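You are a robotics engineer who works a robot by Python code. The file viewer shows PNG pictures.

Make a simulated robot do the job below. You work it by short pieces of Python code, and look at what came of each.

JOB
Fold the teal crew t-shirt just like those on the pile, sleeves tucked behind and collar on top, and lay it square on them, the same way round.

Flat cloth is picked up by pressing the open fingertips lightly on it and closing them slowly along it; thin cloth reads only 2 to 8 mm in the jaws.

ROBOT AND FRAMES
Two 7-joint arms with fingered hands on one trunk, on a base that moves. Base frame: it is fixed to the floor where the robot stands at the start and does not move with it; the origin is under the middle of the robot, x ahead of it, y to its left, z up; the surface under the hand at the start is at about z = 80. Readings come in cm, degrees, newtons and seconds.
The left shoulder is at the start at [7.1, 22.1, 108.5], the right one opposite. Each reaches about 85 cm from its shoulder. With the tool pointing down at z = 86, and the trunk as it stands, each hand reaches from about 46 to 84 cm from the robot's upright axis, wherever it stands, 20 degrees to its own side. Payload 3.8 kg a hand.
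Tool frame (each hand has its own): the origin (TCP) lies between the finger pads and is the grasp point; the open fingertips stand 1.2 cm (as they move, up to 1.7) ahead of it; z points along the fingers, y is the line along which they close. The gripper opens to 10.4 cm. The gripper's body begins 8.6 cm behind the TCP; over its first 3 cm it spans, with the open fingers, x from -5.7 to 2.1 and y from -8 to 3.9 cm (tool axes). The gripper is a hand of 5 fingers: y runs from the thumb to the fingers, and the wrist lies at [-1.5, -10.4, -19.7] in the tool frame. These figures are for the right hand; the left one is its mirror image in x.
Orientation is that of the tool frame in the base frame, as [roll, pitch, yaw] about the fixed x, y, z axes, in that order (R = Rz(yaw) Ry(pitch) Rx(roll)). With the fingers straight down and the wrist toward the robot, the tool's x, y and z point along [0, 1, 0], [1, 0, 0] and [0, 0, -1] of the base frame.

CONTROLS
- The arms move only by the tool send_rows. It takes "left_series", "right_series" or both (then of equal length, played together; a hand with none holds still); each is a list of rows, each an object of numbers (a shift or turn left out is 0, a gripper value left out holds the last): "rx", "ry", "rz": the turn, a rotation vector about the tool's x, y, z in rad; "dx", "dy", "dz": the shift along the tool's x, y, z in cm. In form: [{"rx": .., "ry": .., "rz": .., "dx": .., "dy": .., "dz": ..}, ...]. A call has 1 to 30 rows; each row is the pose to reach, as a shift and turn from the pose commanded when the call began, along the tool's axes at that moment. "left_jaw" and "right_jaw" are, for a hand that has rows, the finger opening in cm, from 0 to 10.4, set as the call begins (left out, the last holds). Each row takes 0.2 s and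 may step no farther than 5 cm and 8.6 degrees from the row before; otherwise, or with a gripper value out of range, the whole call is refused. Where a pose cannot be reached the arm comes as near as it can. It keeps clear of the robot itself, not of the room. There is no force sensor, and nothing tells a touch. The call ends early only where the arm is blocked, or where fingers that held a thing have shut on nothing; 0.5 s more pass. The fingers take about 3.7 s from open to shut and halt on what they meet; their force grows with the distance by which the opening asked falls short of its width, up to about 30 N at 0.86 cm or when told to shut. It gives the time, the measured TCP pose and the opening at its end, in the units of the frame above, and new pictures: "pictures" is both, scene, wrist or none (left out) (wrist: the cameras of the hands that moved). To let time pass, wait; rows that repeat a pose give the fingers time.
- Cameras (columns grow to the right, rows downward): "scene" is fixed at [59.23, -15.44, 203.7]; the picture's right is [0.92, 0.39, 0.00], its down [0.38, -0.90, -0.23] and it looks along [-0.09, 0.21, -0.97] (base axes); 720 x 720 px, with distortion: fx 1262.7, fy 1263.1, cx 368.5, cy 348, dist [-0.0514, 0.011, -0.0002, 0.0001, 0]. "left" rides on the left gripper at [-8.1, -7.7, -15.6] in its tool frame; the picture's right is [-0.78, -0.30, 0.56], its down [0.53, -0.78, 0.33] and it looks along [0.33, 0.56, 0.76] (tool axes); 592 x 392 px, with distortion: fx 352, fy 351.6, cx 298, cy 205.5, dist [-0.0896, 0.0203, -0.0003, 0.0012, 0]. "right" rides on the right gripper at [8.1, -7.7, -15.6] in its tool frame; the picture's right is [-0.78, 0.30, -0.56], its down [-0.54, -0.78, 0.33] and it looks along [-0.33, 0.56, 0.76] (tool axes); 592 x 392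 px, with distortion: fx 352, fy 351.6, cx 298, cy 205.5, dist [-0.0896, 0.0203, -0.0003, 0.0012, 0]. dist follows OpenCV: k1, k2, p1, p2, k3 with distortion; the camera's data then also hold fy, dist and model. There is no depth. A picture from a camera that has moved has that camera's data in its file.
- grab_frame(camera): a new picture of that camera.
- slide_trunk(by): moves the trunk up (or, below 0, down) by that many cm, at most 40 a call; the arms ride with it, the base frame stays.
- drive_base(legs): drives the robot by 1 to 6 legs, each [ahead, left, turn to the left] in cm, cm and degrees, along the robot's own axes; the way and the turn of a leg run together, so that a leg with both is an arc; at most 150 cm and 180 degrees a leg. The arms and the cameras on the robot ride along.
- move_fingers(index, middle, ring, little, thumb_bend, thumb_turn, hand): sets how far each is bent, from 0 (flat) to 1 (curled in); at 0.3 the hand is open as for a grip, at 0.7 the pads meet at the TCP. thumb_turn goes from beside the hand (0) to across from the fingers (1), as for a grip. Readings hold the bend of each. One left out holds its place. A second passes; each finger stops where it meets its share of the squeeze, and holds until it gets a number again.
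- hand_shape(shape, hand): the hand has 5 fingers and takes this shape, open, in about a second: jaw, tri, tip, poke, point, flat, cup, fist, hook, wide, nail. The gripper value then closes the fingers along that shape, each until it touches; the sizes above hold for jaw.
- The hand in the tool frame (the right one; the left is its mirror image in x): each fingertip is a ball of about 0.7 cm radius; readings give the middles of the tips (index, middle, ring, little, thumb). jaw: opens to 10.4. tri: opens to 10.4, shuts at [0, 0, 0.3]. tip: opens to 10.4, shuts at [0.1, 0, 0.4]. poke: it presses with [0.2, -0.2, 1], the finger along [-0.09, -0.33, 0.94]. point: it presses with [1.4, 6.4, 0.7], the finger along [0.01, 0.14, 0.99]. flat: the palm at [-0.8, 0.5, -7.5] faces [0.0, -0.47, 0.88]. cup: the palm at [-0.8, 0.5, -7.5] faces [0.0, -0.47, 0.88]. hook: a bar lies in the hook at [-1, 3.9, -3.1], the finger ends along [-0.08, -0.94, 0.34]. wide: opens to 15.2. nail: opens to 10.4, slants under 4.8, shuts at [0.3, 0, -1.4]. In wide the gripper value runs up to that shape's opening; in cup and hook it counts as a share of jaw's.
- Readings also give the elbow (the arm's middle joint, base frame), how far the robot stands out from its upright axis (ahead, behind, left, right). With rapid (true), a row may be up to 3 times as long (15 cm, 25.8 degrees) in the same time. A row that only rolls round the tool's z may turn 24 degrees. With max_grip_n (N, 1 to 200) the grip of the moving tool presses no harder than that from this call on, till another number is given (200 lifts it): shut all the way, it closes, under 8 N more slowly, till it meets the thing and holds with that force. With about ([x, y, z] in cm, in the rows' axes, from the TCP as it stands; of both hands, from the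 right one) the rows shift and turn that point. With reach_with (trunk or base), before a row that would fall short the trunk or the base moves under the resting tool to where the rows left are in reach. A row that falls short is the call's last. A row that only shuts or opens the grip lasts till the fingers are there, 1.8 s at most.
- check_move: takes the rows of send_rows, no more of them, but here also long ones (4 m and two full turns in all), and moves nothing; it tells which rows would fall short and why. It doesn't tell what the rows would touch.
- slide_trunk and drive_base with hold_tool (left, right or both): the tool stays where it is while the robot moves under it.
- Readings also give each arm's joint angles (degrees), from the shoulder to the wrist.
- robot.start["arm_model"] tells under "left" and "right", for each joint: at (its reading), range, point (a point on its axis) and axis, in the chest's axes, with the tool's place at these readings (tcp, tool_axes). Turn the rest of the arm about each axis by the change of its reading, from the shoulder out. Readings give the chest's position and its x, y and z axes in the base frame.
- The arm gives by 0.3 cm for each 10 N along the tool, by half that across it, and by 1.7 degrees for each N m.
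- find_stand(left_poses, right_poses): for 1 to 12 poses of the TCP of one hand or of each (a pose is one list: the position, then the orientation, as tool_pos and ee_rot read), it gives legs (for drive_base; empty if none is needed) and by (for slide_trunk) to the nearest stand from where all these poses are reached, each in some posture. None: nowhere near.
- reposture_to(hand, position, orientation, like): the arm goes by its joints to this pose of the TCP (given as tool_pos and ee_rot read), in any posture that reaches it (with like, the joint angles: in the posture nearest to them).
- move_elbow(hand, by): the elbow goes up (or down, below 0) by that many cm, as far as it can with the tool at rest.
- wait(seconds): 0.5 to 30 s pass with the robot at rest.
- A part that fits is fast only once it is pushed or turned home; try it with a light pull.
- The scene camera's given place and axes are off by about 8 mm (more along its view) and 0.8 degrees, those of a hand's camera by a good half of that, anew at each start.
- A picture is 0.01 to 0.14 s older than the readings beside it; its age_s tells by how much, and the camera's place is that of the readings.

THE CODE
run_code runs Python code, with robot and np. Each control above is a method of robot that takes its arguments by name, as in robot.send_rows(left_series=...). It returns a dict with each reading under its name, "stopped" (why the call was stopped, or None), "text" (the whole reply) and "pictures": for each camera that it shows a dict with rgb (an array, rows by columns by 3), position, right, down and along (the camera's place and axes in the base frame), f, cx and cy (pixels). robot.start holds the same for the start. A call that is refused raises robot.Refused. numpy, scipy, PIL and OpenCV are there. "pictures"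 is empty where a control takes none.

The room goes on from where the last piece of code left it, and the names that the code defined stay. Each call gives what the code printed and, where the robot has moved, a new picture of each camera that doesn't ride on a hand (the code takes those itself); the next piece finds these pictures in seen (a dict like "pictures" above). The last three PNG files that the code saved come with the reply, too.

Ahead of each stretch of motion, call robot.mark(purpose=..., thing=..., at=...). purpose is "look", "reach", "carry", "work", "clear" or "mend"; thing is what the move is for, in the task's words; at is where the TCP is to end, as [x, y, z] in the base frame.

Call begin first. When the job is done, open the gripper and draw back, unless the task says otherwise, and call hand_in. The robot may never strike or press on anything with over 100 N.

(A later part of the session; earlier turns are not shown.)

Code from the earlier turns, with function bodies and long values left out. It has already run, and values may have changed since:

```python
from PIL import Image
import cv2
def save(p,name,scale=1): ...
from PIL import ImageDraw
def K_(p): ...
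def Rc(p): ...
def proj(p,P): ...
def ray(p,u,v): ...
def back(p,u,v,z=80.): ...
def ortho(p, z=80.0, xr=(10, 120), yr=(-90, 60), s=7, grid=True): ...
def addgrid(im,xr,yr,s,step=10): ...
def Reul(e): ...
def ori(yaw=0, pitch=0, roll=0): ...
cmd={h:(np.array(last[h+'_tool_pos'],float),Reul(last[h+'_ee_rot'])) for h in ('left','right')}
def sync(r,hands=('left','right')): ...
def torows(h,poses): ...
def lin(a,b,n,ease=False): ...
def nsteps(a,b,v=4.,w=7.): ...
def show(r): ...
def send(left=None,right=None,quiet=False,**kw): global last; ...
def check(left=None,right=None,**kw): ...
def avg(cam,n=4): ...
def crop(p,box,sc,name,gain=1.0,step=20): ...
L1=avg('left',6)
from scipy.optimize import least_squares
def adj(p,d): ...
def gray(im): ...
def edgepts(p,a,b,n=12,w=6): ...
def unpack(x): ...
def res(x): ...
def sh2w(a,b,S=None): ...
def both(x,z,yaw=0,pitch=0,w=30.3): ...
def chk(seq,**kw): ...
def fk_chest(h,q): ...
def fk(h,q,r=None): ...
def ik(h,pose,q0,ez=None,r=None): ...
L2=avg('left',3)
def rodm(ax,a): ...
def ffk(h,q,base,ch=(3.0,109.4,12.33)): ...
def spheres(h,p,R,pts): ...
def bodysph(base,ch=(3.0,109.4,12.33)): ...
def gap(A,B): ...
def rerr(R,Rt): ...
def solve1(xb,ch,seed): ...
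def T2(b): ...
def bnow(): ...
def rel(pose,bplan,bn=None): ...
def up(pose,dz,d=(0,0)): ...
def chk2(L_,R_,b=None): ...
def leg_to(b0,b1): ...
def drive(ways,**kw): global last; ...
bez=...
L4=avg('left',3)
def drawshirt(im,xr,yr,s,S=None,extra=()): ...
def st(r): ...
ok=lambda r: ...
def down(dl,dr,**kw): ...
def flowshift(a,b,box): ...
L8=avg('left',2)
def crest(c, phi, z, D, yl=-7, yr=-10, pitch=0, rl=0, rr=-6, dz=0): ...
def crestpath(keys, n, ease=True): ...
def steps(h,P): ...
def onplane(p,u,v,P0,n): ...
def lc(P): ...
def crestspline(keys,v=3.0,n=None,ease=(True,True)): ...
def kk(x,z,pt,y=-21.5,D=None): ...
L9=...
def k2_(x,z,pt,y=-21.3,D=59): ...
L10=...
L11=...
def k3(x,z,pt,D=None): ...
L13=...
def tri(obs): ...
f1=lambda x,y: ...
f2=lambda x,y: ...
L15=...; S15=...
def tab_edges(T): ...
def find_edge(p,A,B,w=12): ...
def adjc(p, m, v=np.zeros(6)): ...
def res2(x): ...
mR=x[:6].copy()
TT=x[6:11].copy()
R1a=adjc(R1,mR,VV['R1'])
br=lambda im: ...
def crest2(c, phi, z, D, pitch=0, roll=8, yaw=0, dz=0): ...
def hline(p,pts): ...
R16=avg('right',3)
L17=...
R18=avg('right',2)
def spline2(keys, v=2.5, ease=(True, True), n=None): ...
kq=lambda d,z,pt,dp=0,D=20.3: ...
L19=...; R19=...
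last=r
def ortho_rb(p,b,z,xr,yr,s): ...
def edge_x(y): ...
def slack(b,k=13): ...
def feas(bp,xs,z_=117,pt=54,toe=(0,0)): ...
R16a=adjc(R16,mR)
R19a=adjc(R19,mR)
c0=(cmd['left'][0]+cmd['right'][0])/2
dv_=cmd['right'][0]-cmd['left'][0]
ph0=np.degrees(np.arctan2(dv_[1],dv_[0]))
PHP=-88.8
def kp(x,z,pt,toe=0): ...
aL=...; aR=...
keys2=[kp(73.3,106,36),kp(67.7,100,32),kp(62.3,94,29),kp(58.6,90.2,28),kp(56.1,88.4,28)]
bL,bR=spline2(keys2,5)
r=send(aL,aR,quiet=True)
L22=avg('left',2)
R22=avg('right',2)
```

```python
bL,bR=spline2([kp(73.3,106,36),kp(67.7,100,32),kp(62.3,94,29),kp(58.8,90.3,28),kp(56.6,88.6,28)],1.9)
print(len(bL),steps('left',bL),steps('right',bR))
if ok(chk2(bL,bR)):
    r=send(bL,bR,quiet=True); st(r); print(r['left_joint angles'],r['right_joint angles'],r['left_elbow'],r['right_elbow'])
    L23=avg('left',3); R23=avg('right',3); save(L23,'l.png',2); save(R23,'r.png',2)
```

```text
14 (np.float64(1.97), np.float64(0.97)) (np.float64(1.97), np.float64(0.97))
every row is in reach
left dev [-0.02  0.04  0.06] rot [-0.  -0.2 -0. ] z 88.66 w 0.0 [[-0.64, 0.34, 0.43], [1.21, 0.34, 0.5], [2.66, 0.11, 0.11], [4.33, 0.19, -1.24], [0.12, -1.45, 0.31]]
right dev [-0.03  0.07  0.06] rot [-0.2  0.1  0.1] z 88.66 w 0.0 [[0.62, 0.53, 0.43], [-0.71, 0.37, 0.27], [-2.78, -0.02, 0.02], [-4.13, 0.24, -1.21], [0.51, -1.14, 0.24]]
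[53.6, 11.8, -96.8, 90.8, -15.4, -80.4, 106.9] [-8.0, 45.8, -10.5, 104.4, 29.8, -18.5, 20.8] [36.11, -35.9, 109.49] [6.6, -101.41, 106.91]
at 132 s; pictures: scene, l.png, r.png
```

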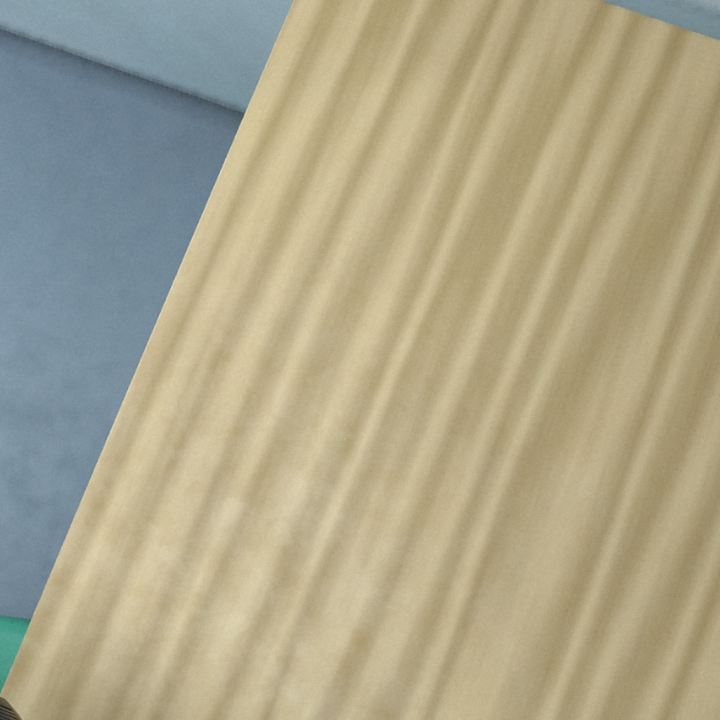

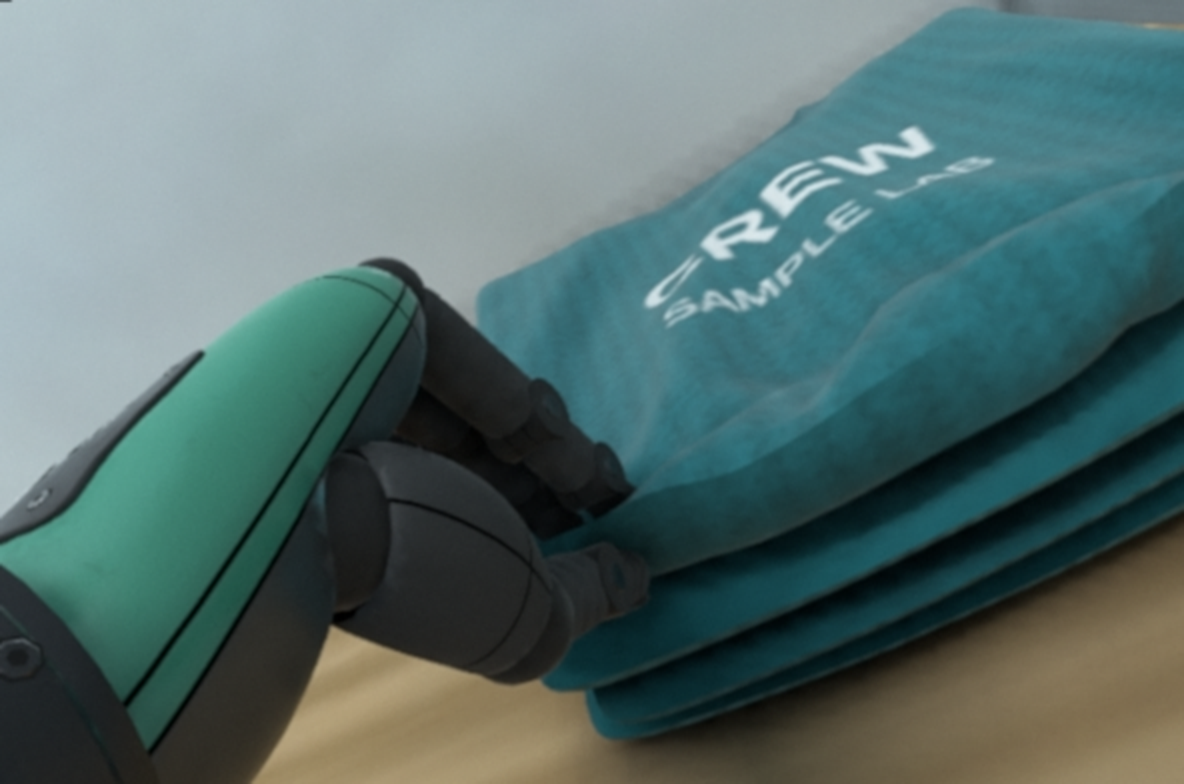

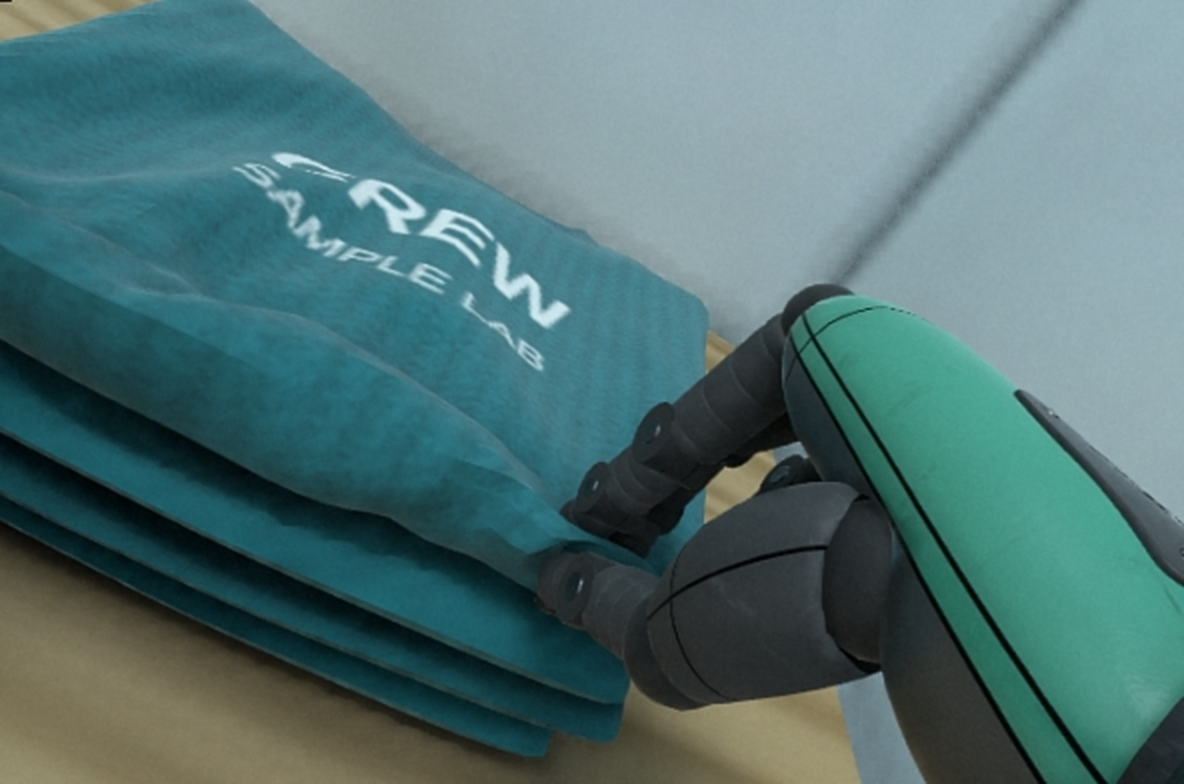

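```python
# calibrate the left camera's mount on the table edges too
VL=dict(L1=L1,L2=L2,L4=L4,L9=L9,L11=L11,L13=L13,L17=L17,L19=L19,L8=L8,L10=L10,L15=L15)
EL=[]
for k,p in VL.items():
    for e,(A,B) in tab_edges(TT).items():
        pts=find_edge(p,A,B)
        if len(pts)>=3 and not(e=='front' and k in('L9',)): EL.append((k,e,pts))
print([(k,e,len(p)) for k,e,p in EL]); lk=list(VL)
def res3(x):
    m=x[:6]; V=x[6:].reshape(-1,6); r=list(m/[.3,.3,.3,.35,.35,.35])+list((V/[.2,.2,.2,.15,.15,.15]).ravel()); ed=tab_edges(TT)
    for k,e,pts in EL:
        A,B=ed[e]; p=adjc(VL[k],m,V[lk.index(k)]); n=np.cross(A-p['position'],B-p['position']); n/=np.linalg.norm(n)
        und=cv2.undistortPoints(pts.reshape(-1,1,2),K_(p),np.array(p['dist'])).reshape(-1,2); d=np.c_[und,np.ones(len(und))]@Rc(p); d/=np.linalg.norm(d,axis=1)[:,None]
        r+=list(d@n*352/0.8/np.sqrt(max(1,len(pts)/4)))
    return np.array(r)
o3=least_squares(res3,np.zeros(6+6*len(lk))); mL=o3.x[:6].copy(); print(mL.round(2),o3.cost)
L23a=adjc(L23,mL); R23a=adjc(R23,mR)
for nm,a,b_ in (('S',(678,312),(255,175)),('B',(975,164),(527,353)),('W top right',(918,128),(566,306)),('R mid',(728,238),(387,205)),('E mid',(800,186),(455,237)),('C',(670,283),(308,167)),('P',(787,263),(365,252)),('right shoulder',(965,9),(705,303)),('collar R tip',(802,107),(582,231))):
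    print(nm,tri([(L23a,a[0]/2-.25,a[1]/2-.25),(R23a,b_[0]/2-.25,b_[1]/2-.25)]))
xr=(48,96); yr=(-100,-62); s=16
Image.fromarray(np.hstack([addgrid(br(ortho(p,87.8,xr,yr,s,False)),xr,yr,s,5) for p in (L23a,R23a)])).save('a.png')
```

```text
[('L1', 'far', 13), ('L1', 'left', 5), ('L2', 'far', 14), ('L2', 'left', 6), ('L4', 'front', 17), ('L9', 'far', 19), ('L11', 'far', 15), ('L11', 'left', 9), ('L13', 'front', 14), ('L13', 'far', 5), ('L13', 'left', 30), ('L19', 'front', 10), ('L19', 'far', 3), ('L19', 'right', 11), ('L8', 'front', 15), ('L10', 'far', 16), ('L10', 'left', 4), ('L15', 'far', 13)]
[-0.14 -0.1   0.25  0.31  0.42  0.25] 12.34633736762103
S (array([ 69.45, -75.62,  87.28]), [[2.6, 3.5], [1.8, -4.3]])
B (array([ 69.09, -88.55,  86.7 ]), [[1.6, 2.4], [1.2, -2.5]])
W top right (array([ 76.36, -89.53,  86.5 ]), [[1.0, 1.7], [0.8, -1.7]])
R mid (array([ 76.74, -79.24,  86.2 ]), [[2.5, 3.4], [1.6, -4.0]])
E mid (array([ 74.6 , -83.14,  87.44]), [[2.4, 3.4], [1.6, -3.8]])
C (array([ 74.72, -75.66,  86.54]), [[2.3, 3.1], [1.5, -3.8]])
P (array([ 70.39, -80.58,  86.34]), [[2.2, 3.1], [1.6, -3.5]])
right shoulder (array([ 86.98, -98.12,  87.59]), [[0.3, 0.7], [0.4, -0.6]])
collar R tip (array([ 95.06, -89.13,  85.17]), [[1.5, 2.3], [1.1, -2.4]])
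at 132 s; pictures: a.png
```

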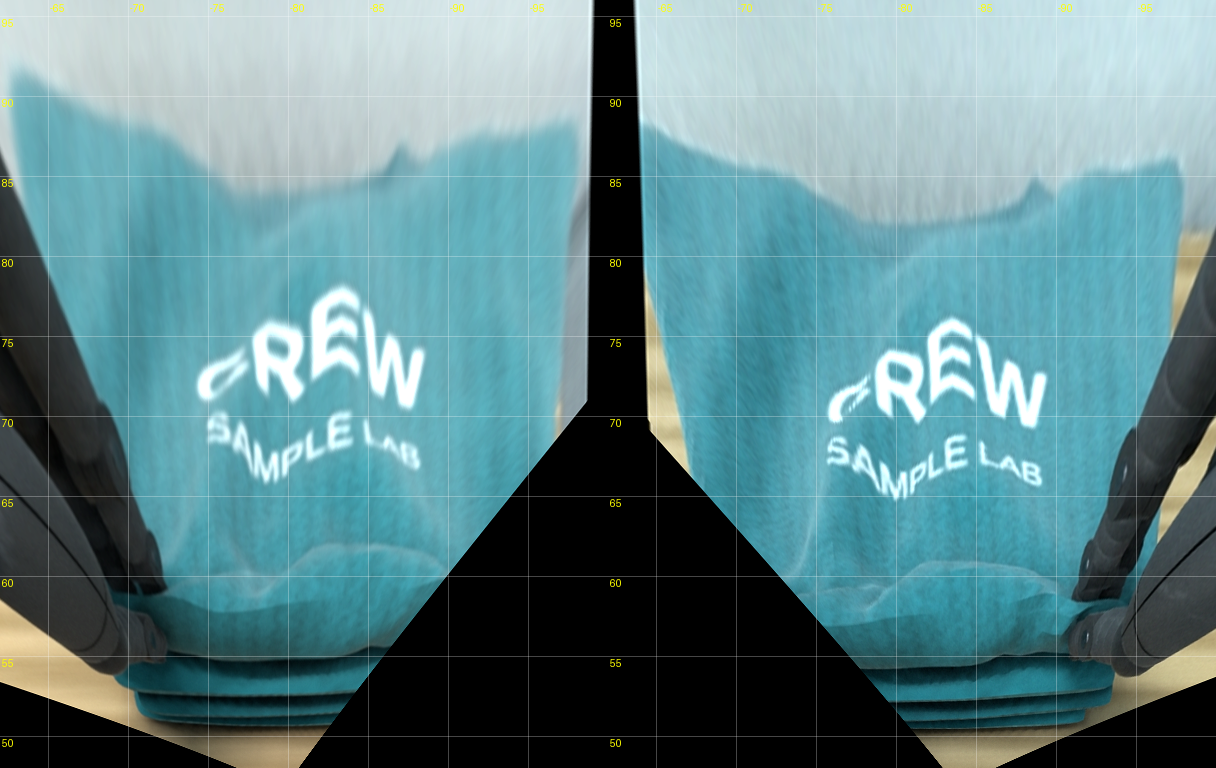

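```python
G=crest2(kp(55.9,88.3,28)[:2],*kp(55.9,88.3,28)[2:])
r=send(lin(cmd['left'],G[0],2),lin(cmd['right'],G[1],2),quiet=True); st(r)
robot.mark(purpose='clear',thing='the folded teal crew t-shirt on the pile',at=[57,-93,112])
offs=[(0,0.05),(-0.1,0.2),(-0.2,0.5),(-0.4,0.9),(-0.6,1.4),(-0.9,2.2),(-1.1,3.6),(-1.2,5.6)]
aL=[up(cmd['left'],dz,(dx,0)) for dx,dz in offs]; aR=[up(cmd['right'],dz,(dx,0)) for dx,dz in offs]
TL=(np.array([56,-62,112.]),ori(-14,-8)); TR=(np.array([57,-91,112.]),ori(4,-8))
aL+=bez(aL[-1],[55,-69,104],TL,8,False); aR+=bez(aR[-1],[55,-92,104],TR,8,False)
print(steps('left',aL),steps('right',aR))
q,e,el=ik('right',TR,np.array([30,50,-20,115,50,-70,30.]),116); print(q.round(0),el.round(0))
r_=chk2(aL,aR)
```

```text
left dev [0.02 0.08 0.15] rot [ 0.1 -0.2 -0.1] z 88.45 w 0.0 [[-0.64, 0.34, 0.43], [1.19, 0.23, 0.49], [2.7, 0.05, 0.06], [4.33, 0.19, -1.24], [0.12, -1.45, 0.31]]
right dev [0.01 0.08 0.03] rot [-0.2  0.1  0.2] z 88.33 w 0.0 [[0.62, 0.53, 0.43], [-0.71, 0.37, 0.27], [-2.78, -0.02, 0.02], [-4.13, 0.24, -1.21], [0.51, -1.14, 0.24]]
(np.float64(2.65), np.float64(4.9)) (np.float64(2.49), np.float64(4.61))
[ 48.  49. -24. 105.  56. -96.  20.] [  23. -104.  116.]
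every row is in reach
at 138 s; pictures: scene
```

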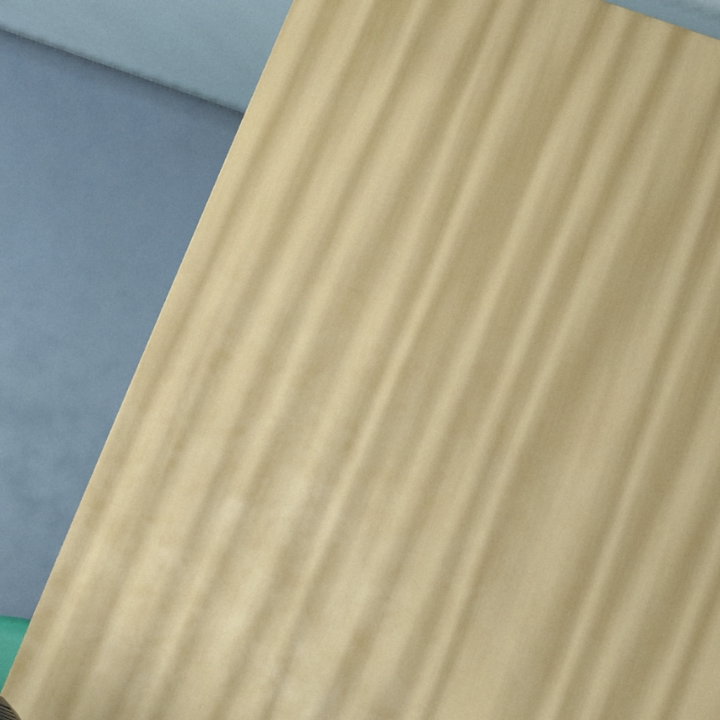

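```python
aL=aL[:8]; aR=aR[:8]
TL=(np.array([57,-62,112.]),ori(-12,-8)); TR=(np.array([58,-89,112.]),ori(-6,-8))
aL+=bez(aL[-1],[55,-69,104],TL,8,False); aR+=bez(aR[-1],[55.5,-91,104],TR,8,False)
if ok(chk2(aL,aR)):
    r=send(aL,aR,quiet=True,left_jaw=5.5,right_jaw=5.5); st(r); print(r['left_elbow'],r['right_elbow'])
    L24=avg('left',4); R24=avg('right',4); save(L24,'l.png',2); save(R24,'r.png',2)
    L24a=adjc(L24,mL); R24a=adjc(R24,mR); xr=(48,98); yr=(-102,-60); s=16
    Image.fromarray(np.hstack([addgrid(br(ortho(p,87.5,xr,yr,s,False)),xr,yr,s,5) for p in (L24a,R24a)])).save('a.png')
```

```text
every row is in reach
left dev [-0.07  0.01  0.07] rot [-0.1  0.1 -0.2] z 112.07 w 5.52 [[-0.59, 3.5, 0.46], [1.14, 3.53, 0.39], [2.74, 3.6, -0.01], [4.33, 3.68, -1.3], [-0.04, -3.62, 0.34]]
right dev [-0.09 -0.01  0.04] rot [0.1 0.1 0.1] z 112.04 w 5.55 [[0.68, 3.39, 0.39], [-1.14, 3.46, 0.38], [-2.66, 3.51, 0.03], [-4.3, 3.74, -1.19], [0.05, -3.58, 0.32]]
[40.79, -29.61, 121.02] [25.5, -101.8, 114.99]
at 147 s; pictures: scene, l.png, r.png, a.png
```

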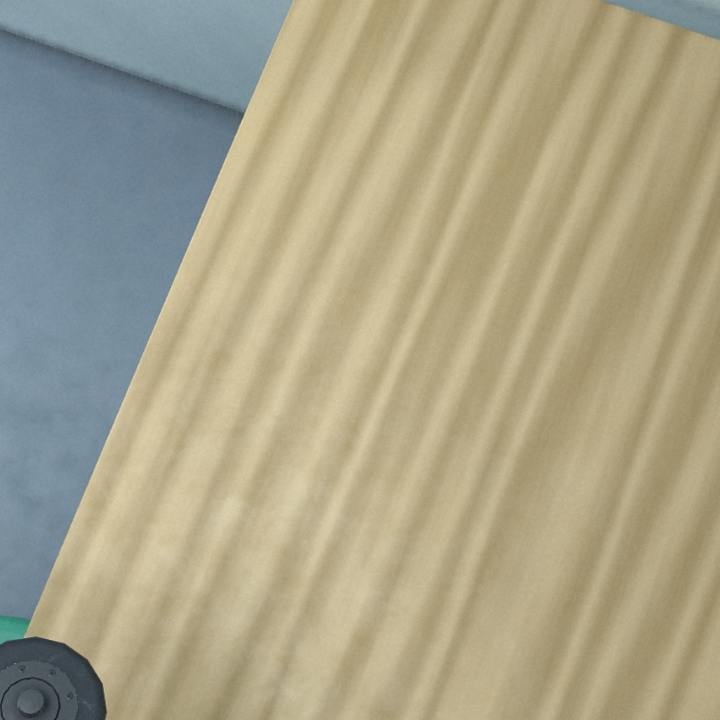

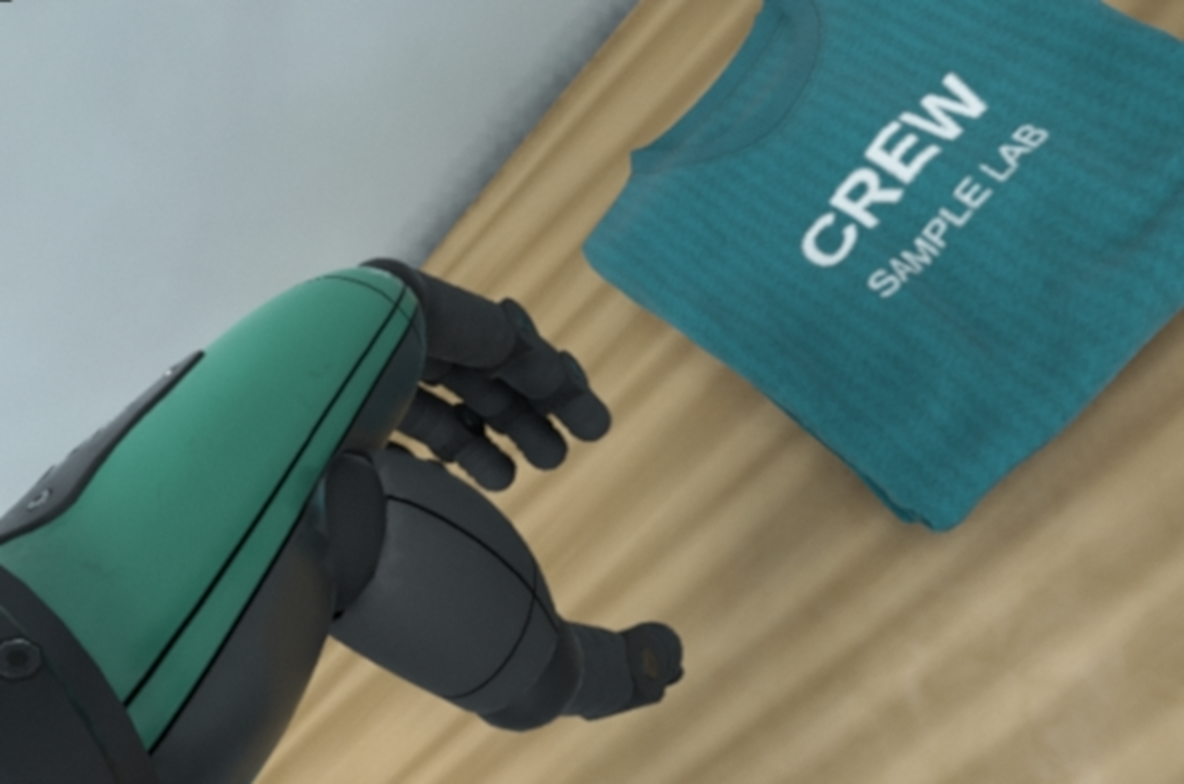

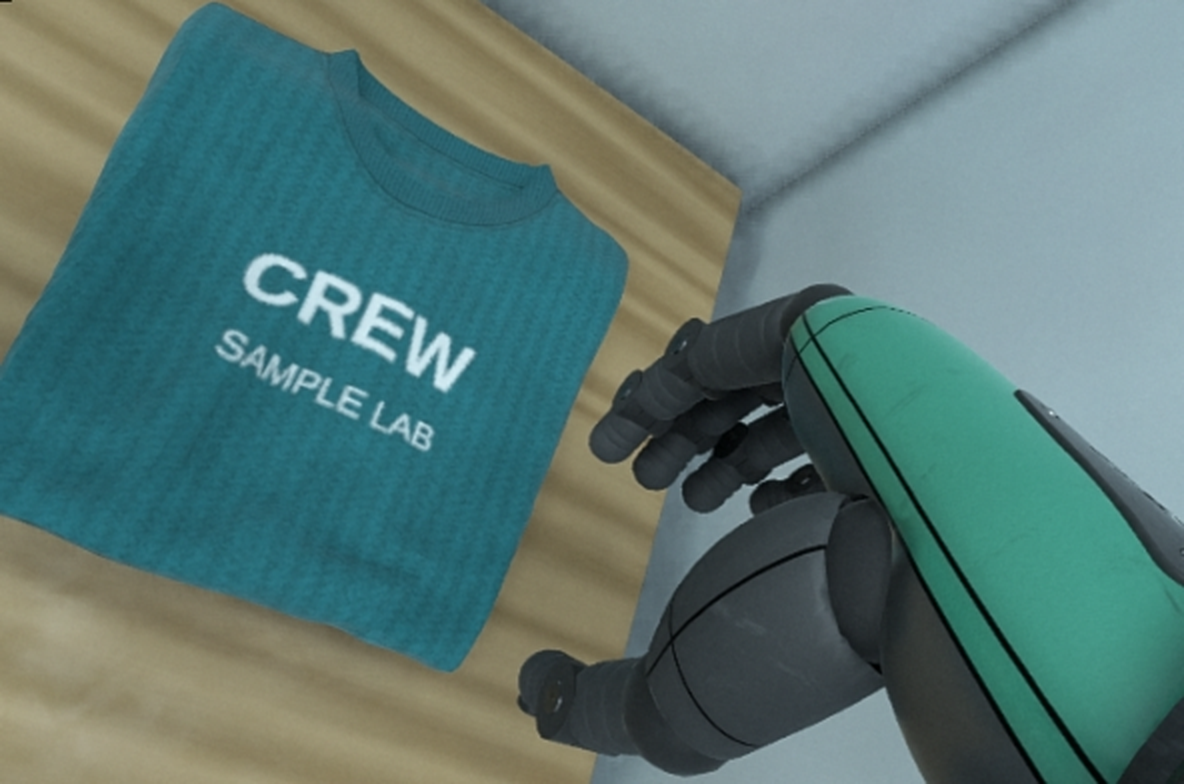

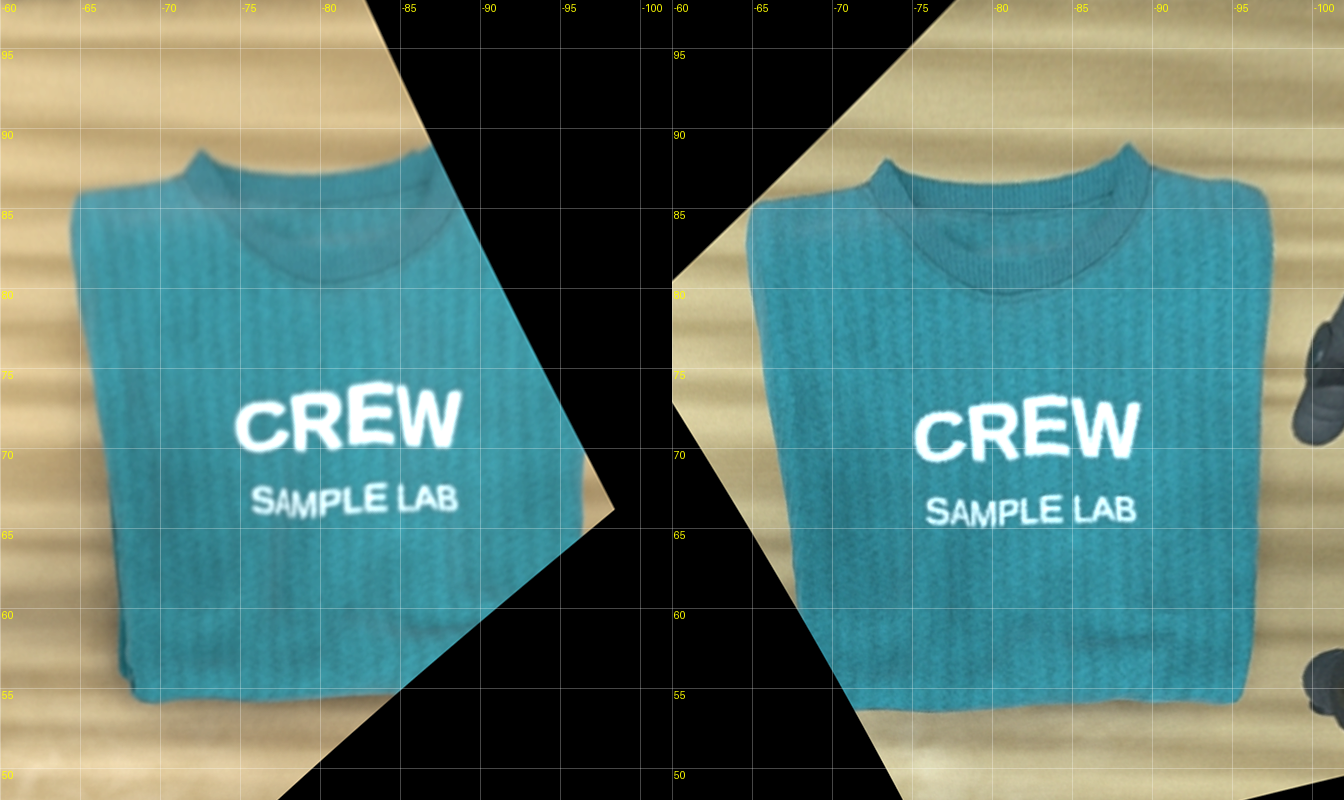

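```python
def shift(p,d): q=dict(p); q['position']=np.array(p['position'])+d; return q
sx=np.array([-0.5,0,0])
print('left shoulder',tri([(shift(L23a,sx),240,144),(L24a,292.5,122.5)]),tri([(shift(L23a,sx),240,144),(L24a,292.5,122.5),(R24a,107,1)]))
print('right shoulder',tri([(shift(R23a,sx),352.5,151.5),(R24a,312.5,128)]),tri([(shift(R23a,sx),352.5,151.5),(R24a,312.5,128),(shift(L23a,sx),482,4.5)]))
for nm,a,b_ in (('S',(255,175),(232,345)),('B',(527,353),(420,437)),('W',(566,306),(472,349)),('E',(455,237),(383,331)),('C',(308,167),(275,281))):
    print(nm,tri([(shift(R23a,sx),a[0]/2-.25,a[1]/2-.25),(R24a,b_[0]/2-.25,b_[1]/2-.25)]))
xr=(48,98); yr=(-102,-60); s=20
I=Image.fromarray(addgrid(br(ortho(R24a,88,xr,yr,s,False)),xr,yr,s,5)); d=ImageDraw.Draw(I)
pile=[(54.6,-68.2),(53.7,-80),(55,-94.8),(60,-95.3),(72,-95),(85,-94.9),(88,-94),(88.6,-89),(90.8,-87.8),(89,-81),(90.3,-73.2),(87.5,-71),(86.7,-67.3),(70,-67.9),(54.6,-68.2)]
d.line([((yr[1]-y)*s,(xr[1]-x)*s) for x,y in pile],fill=(255,0,0),width=2); I.save('a.png')
crop(L24,(270,0,592,290),4,'b.png',1.6,0)
```

```text
left shoulder (array([ 83.72, -65.13,  89.53]), [[1.3, -1.4], [-0.6, 1.6]]) (array([ 83.8 , -65.37,  89.39]), [[3.5, -1.7], [0.7, 0.5], [-4.1, -3.3]])
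right shoulder (array([ 85.76, -97.39,  87.58]), [[-4.2, -1.8], [3.2, 2.2]]) (array([ 85.5 , -97.41,  87.8 ]), [[-3.0, -2.4], [3.6, 2.9], [-1.4, 2.1]])
S (array([ 65.81, -76.77,  88.35]), [[-1.3, -0.5], [0.9, 0.1]])
B (array([ 65.98, -88.28,  87.73]), [[-1.0, -0.4], [0.7, 0.3]])
W (array([ 72.87, -89.13,  87.46]), [[-1.4, -0.6], [1.0, 0.5]])
E (array([ 70.66, -83.49,  88.38]), [[-0.3, -0.2], [0.2, 0.1]])
C (array([ 70.54, -76.86,  87.68]), [[-0.3, -0.2], [0.2, 0.1]])
at 147 s; pictures: a.png, b.png
```

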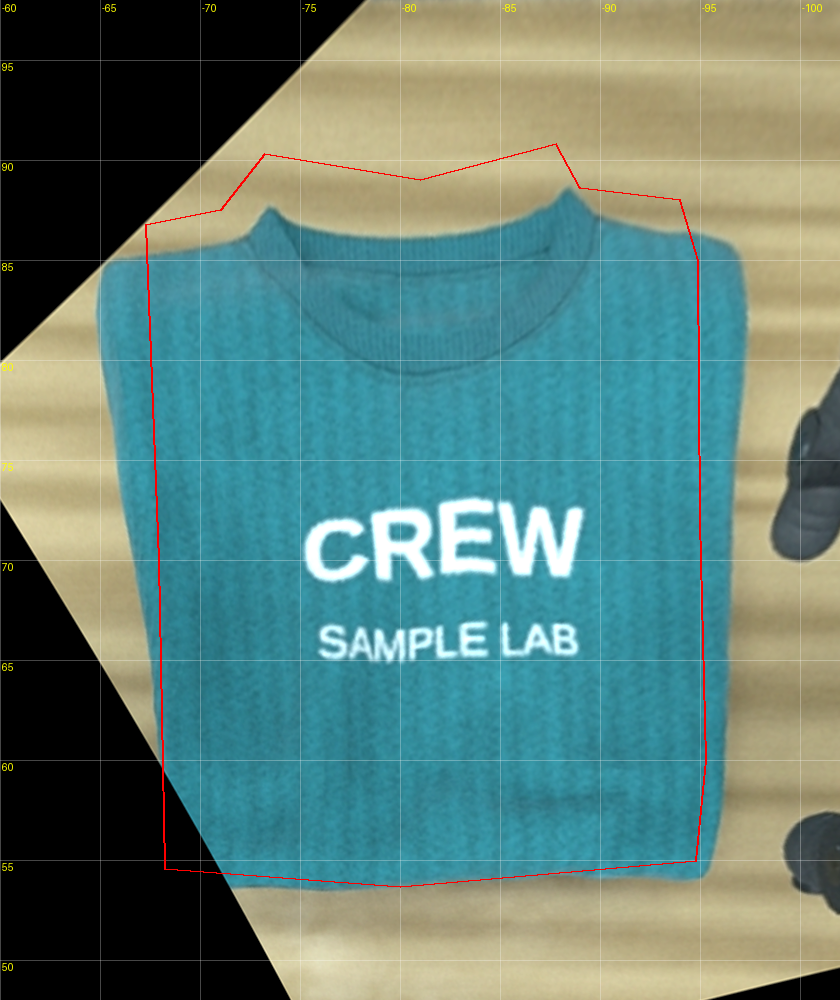

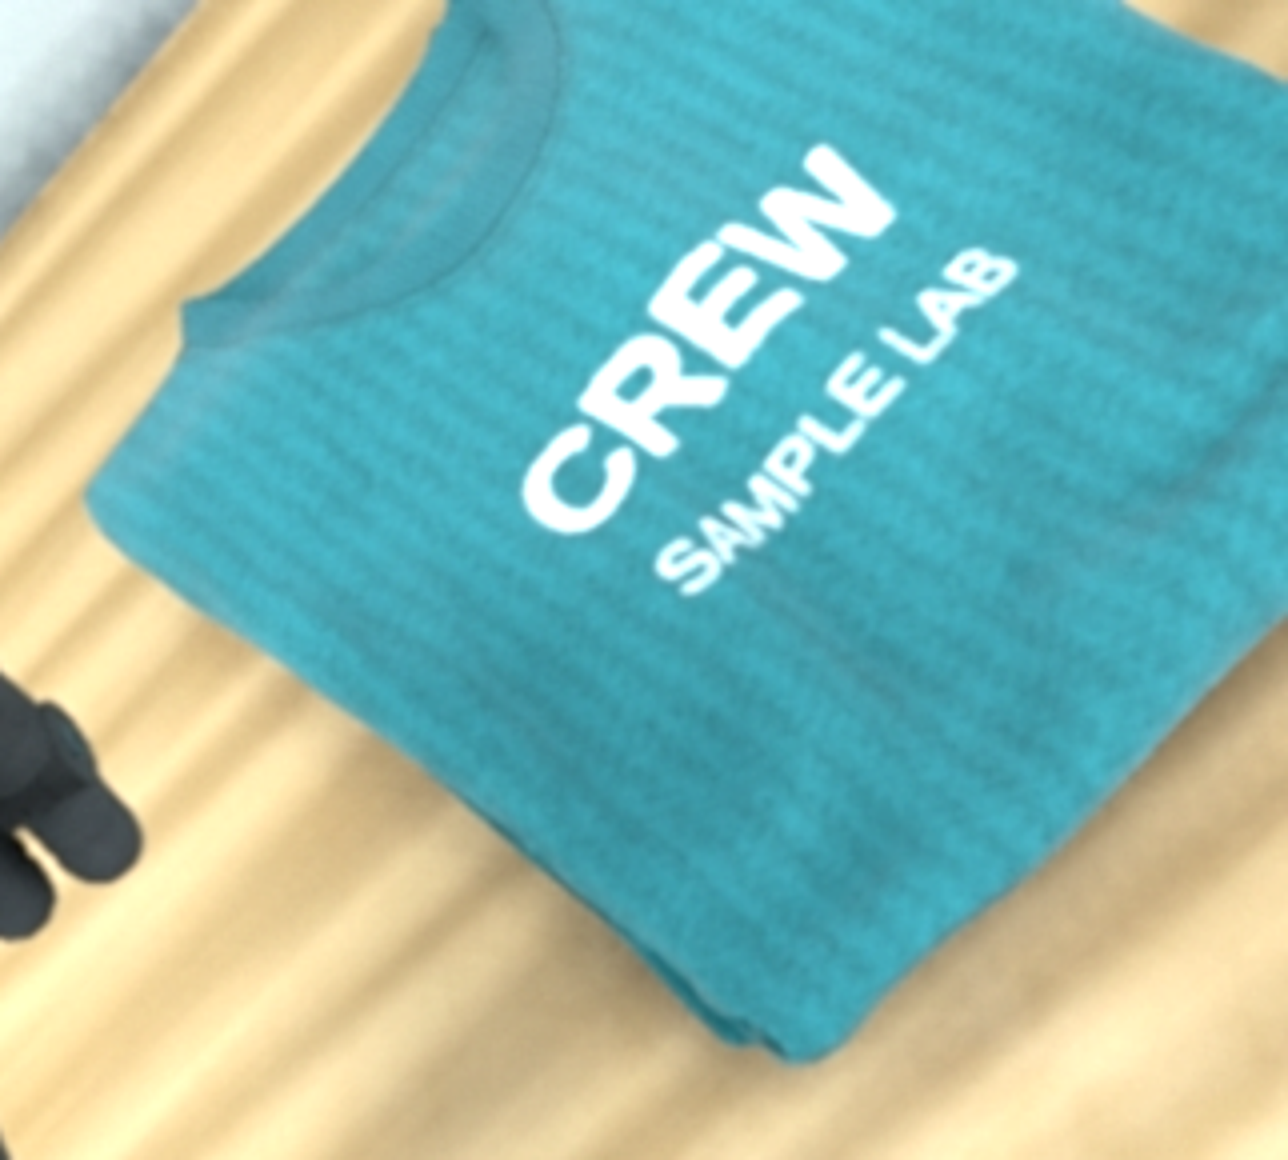

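```python
TL=(np.array([66,-52,91.]),ori(-62,36))
aL=bez(cmd['left'],[60,-52,106],TL,13); print(steps('left',aL))
r_=check(left=aL)
if ok(r_):
    robot.mark(purpose='look',thing='the folded t-shirt on the pile, from the side',at=[66,-52,91])
    r=send(left=aL,quiet=True); print(r['left_elbow'])
    L25=avg('left',6); L25a=adjc(L25,mL); save(L25,'l.png',2); crop(L25,(270,0,592,230),4,'b.png',1.7,20)
```

```text
(np.float64(2.46), np.float64(6.31))
every row is in reach
left fingertips at the last pose, as now bent (base frame): [[66.9, -55.0, 92.7], [68.4, -54.2, 92.7], [69.8, -53.3, 93.1], [70.8, -52.0, 94.2], [64.7, -49.6, 88.7]]
[28.3, -21.09, 108.31]
at 150 s; pictures: scene, l.png, b.png
```

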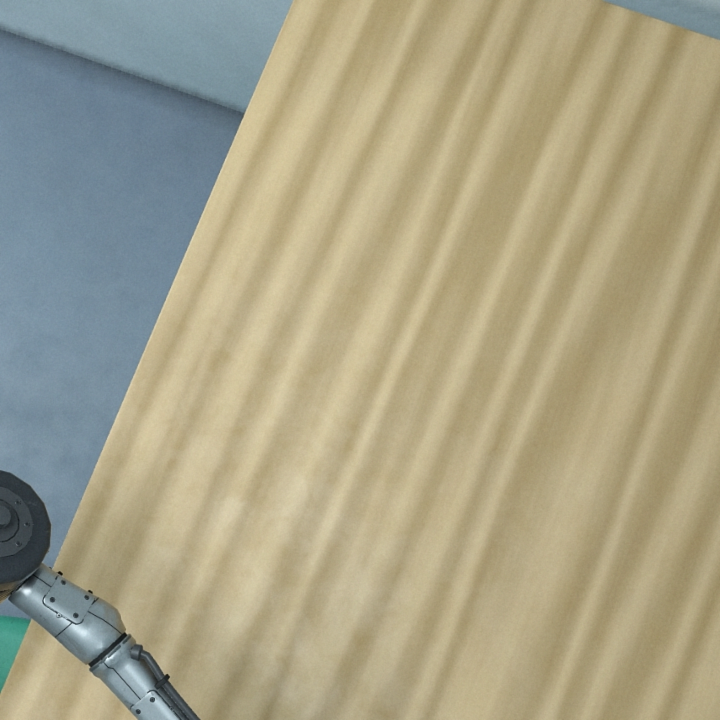

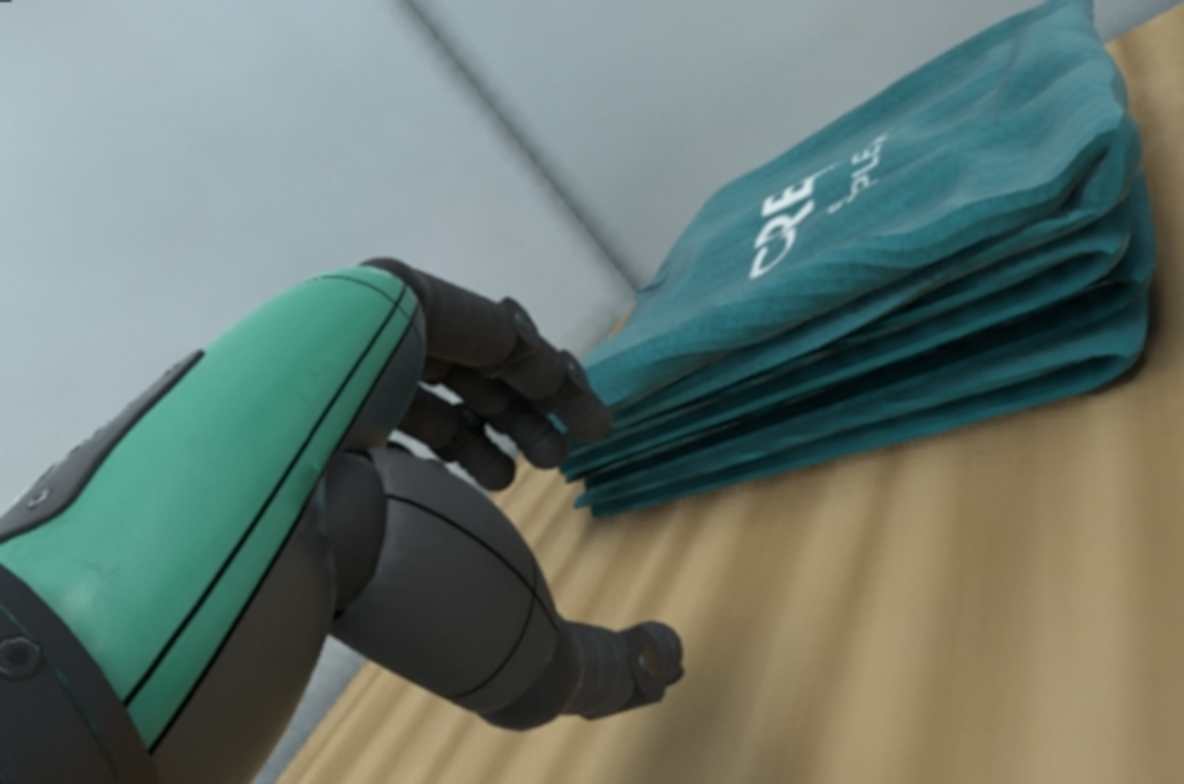

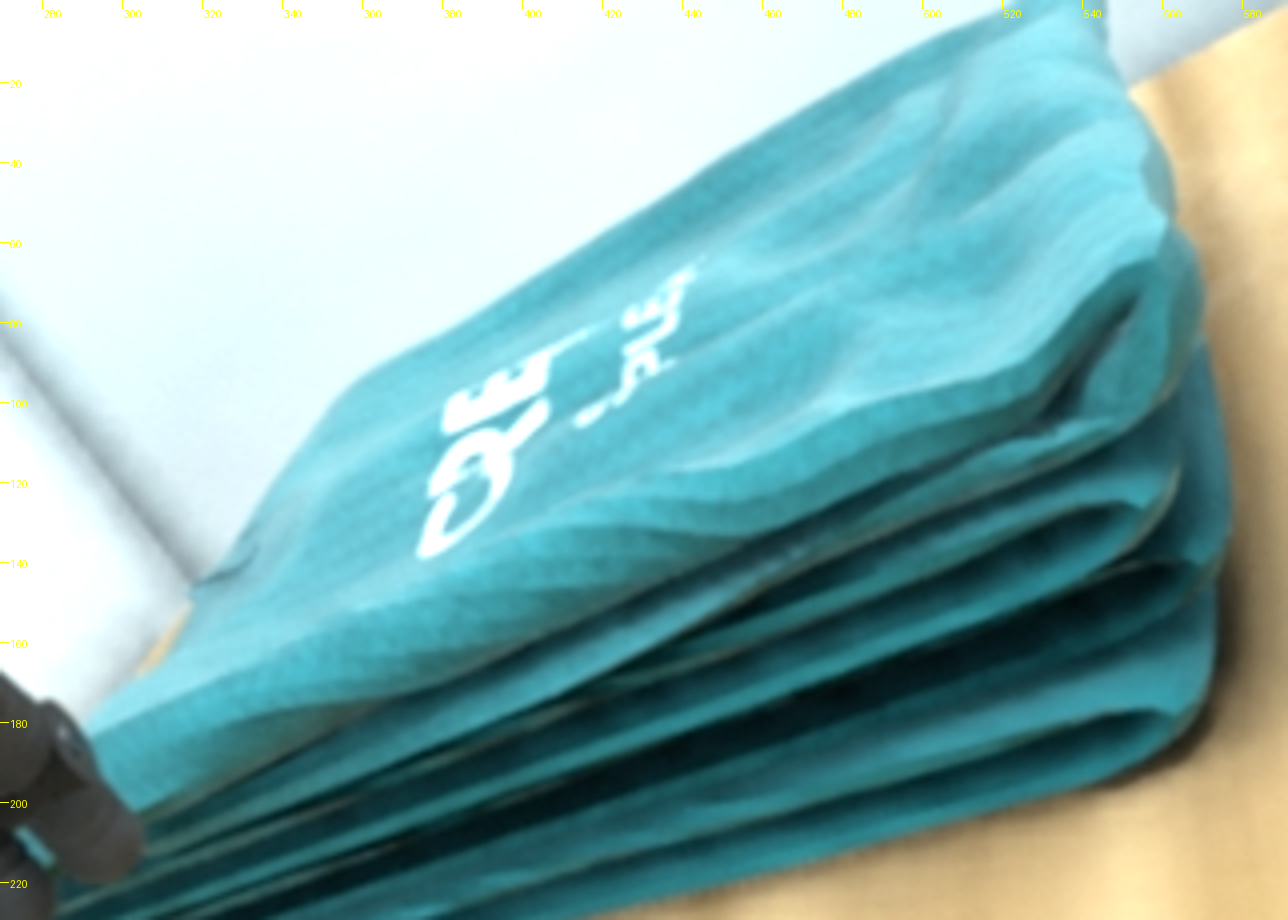

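```python
robot.mark(purpose='clear',thing='the folded teal crew t-shirt on the pile',at=[53,-80,113])
TL=(np.array([52,-42,108.]),ori(-30,8)); TR=(np.array([53,-80,113.]),ori(-24,-4))
aL=bez(cmd['left'],[60,-47,102],TL,9); aR=lin(cmd['right'],TR,9,True); print(steps('left',aL),steps('right',aR))
q,e,el=ik('right',TR,np.array(last['right_joint angles']),122); print('elbow if it rises',el.round(0))
if ok(chk2(aL,aR)) and el[1]>-108:
    r=send(aL,aR,quiet=True,left_jaw=10.4,right_jaw=10.4); show(r)
    R26=avg('right',4); L26=avg('left',4); save(R26,'r.png',2); save(L26,'l.png',2)
    xr=(48,98); yr=(-102,-60); s=18
    I=Image.fromarray(addgrid(br(ortho(adjc(R26,mR),87.8,xr,yr,s,False)),xr,yr,s,5)); d=ImageDraw.Draw(I)
    d.line([((yr[1]-y)*s,(xr[1]-x)*s) for x,y in pile],fill=(255,0,0),width=2); I.save('a.png')
```

```text
(np.float64(3.35), np.float64(5.86)) (np.float64(1.43), np.float64(2.55))
elbow if it rises [  27. -103.  122.]
every row is in reach
stopped None
time_s 152.4
left_tool_pos [51.94, -41.98, 107.97]
left_ee_rot [171.8, -0.1, 60.2]
left_gripper_width 9.57
left_joint angles [55.0, 85.6, -56.2, 137.3, 62.0, -50.5, 35.0]
left_elbow [20.51, -8.6, 126.3]
right_tool_pos [52.94, -79.93, 113.02]
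right_ee_rot [-176.0, 0.1, 66.2]
right_gripper_width 9.72
right_joint angles [60.8, 44.2, -45.7, 121.6, 45.4, -111.5, 69.4]
right_elbow [27.6, -101.6, 118.01]
robot x, y, heading [9.4, -58.82, -5.0]
trunk travel left (down, up) [-35.0, 10.6]
chest position [7.19, -58.6, 127.86]
at 155 s; pictures: scene, r.png, l.png, a.png
```

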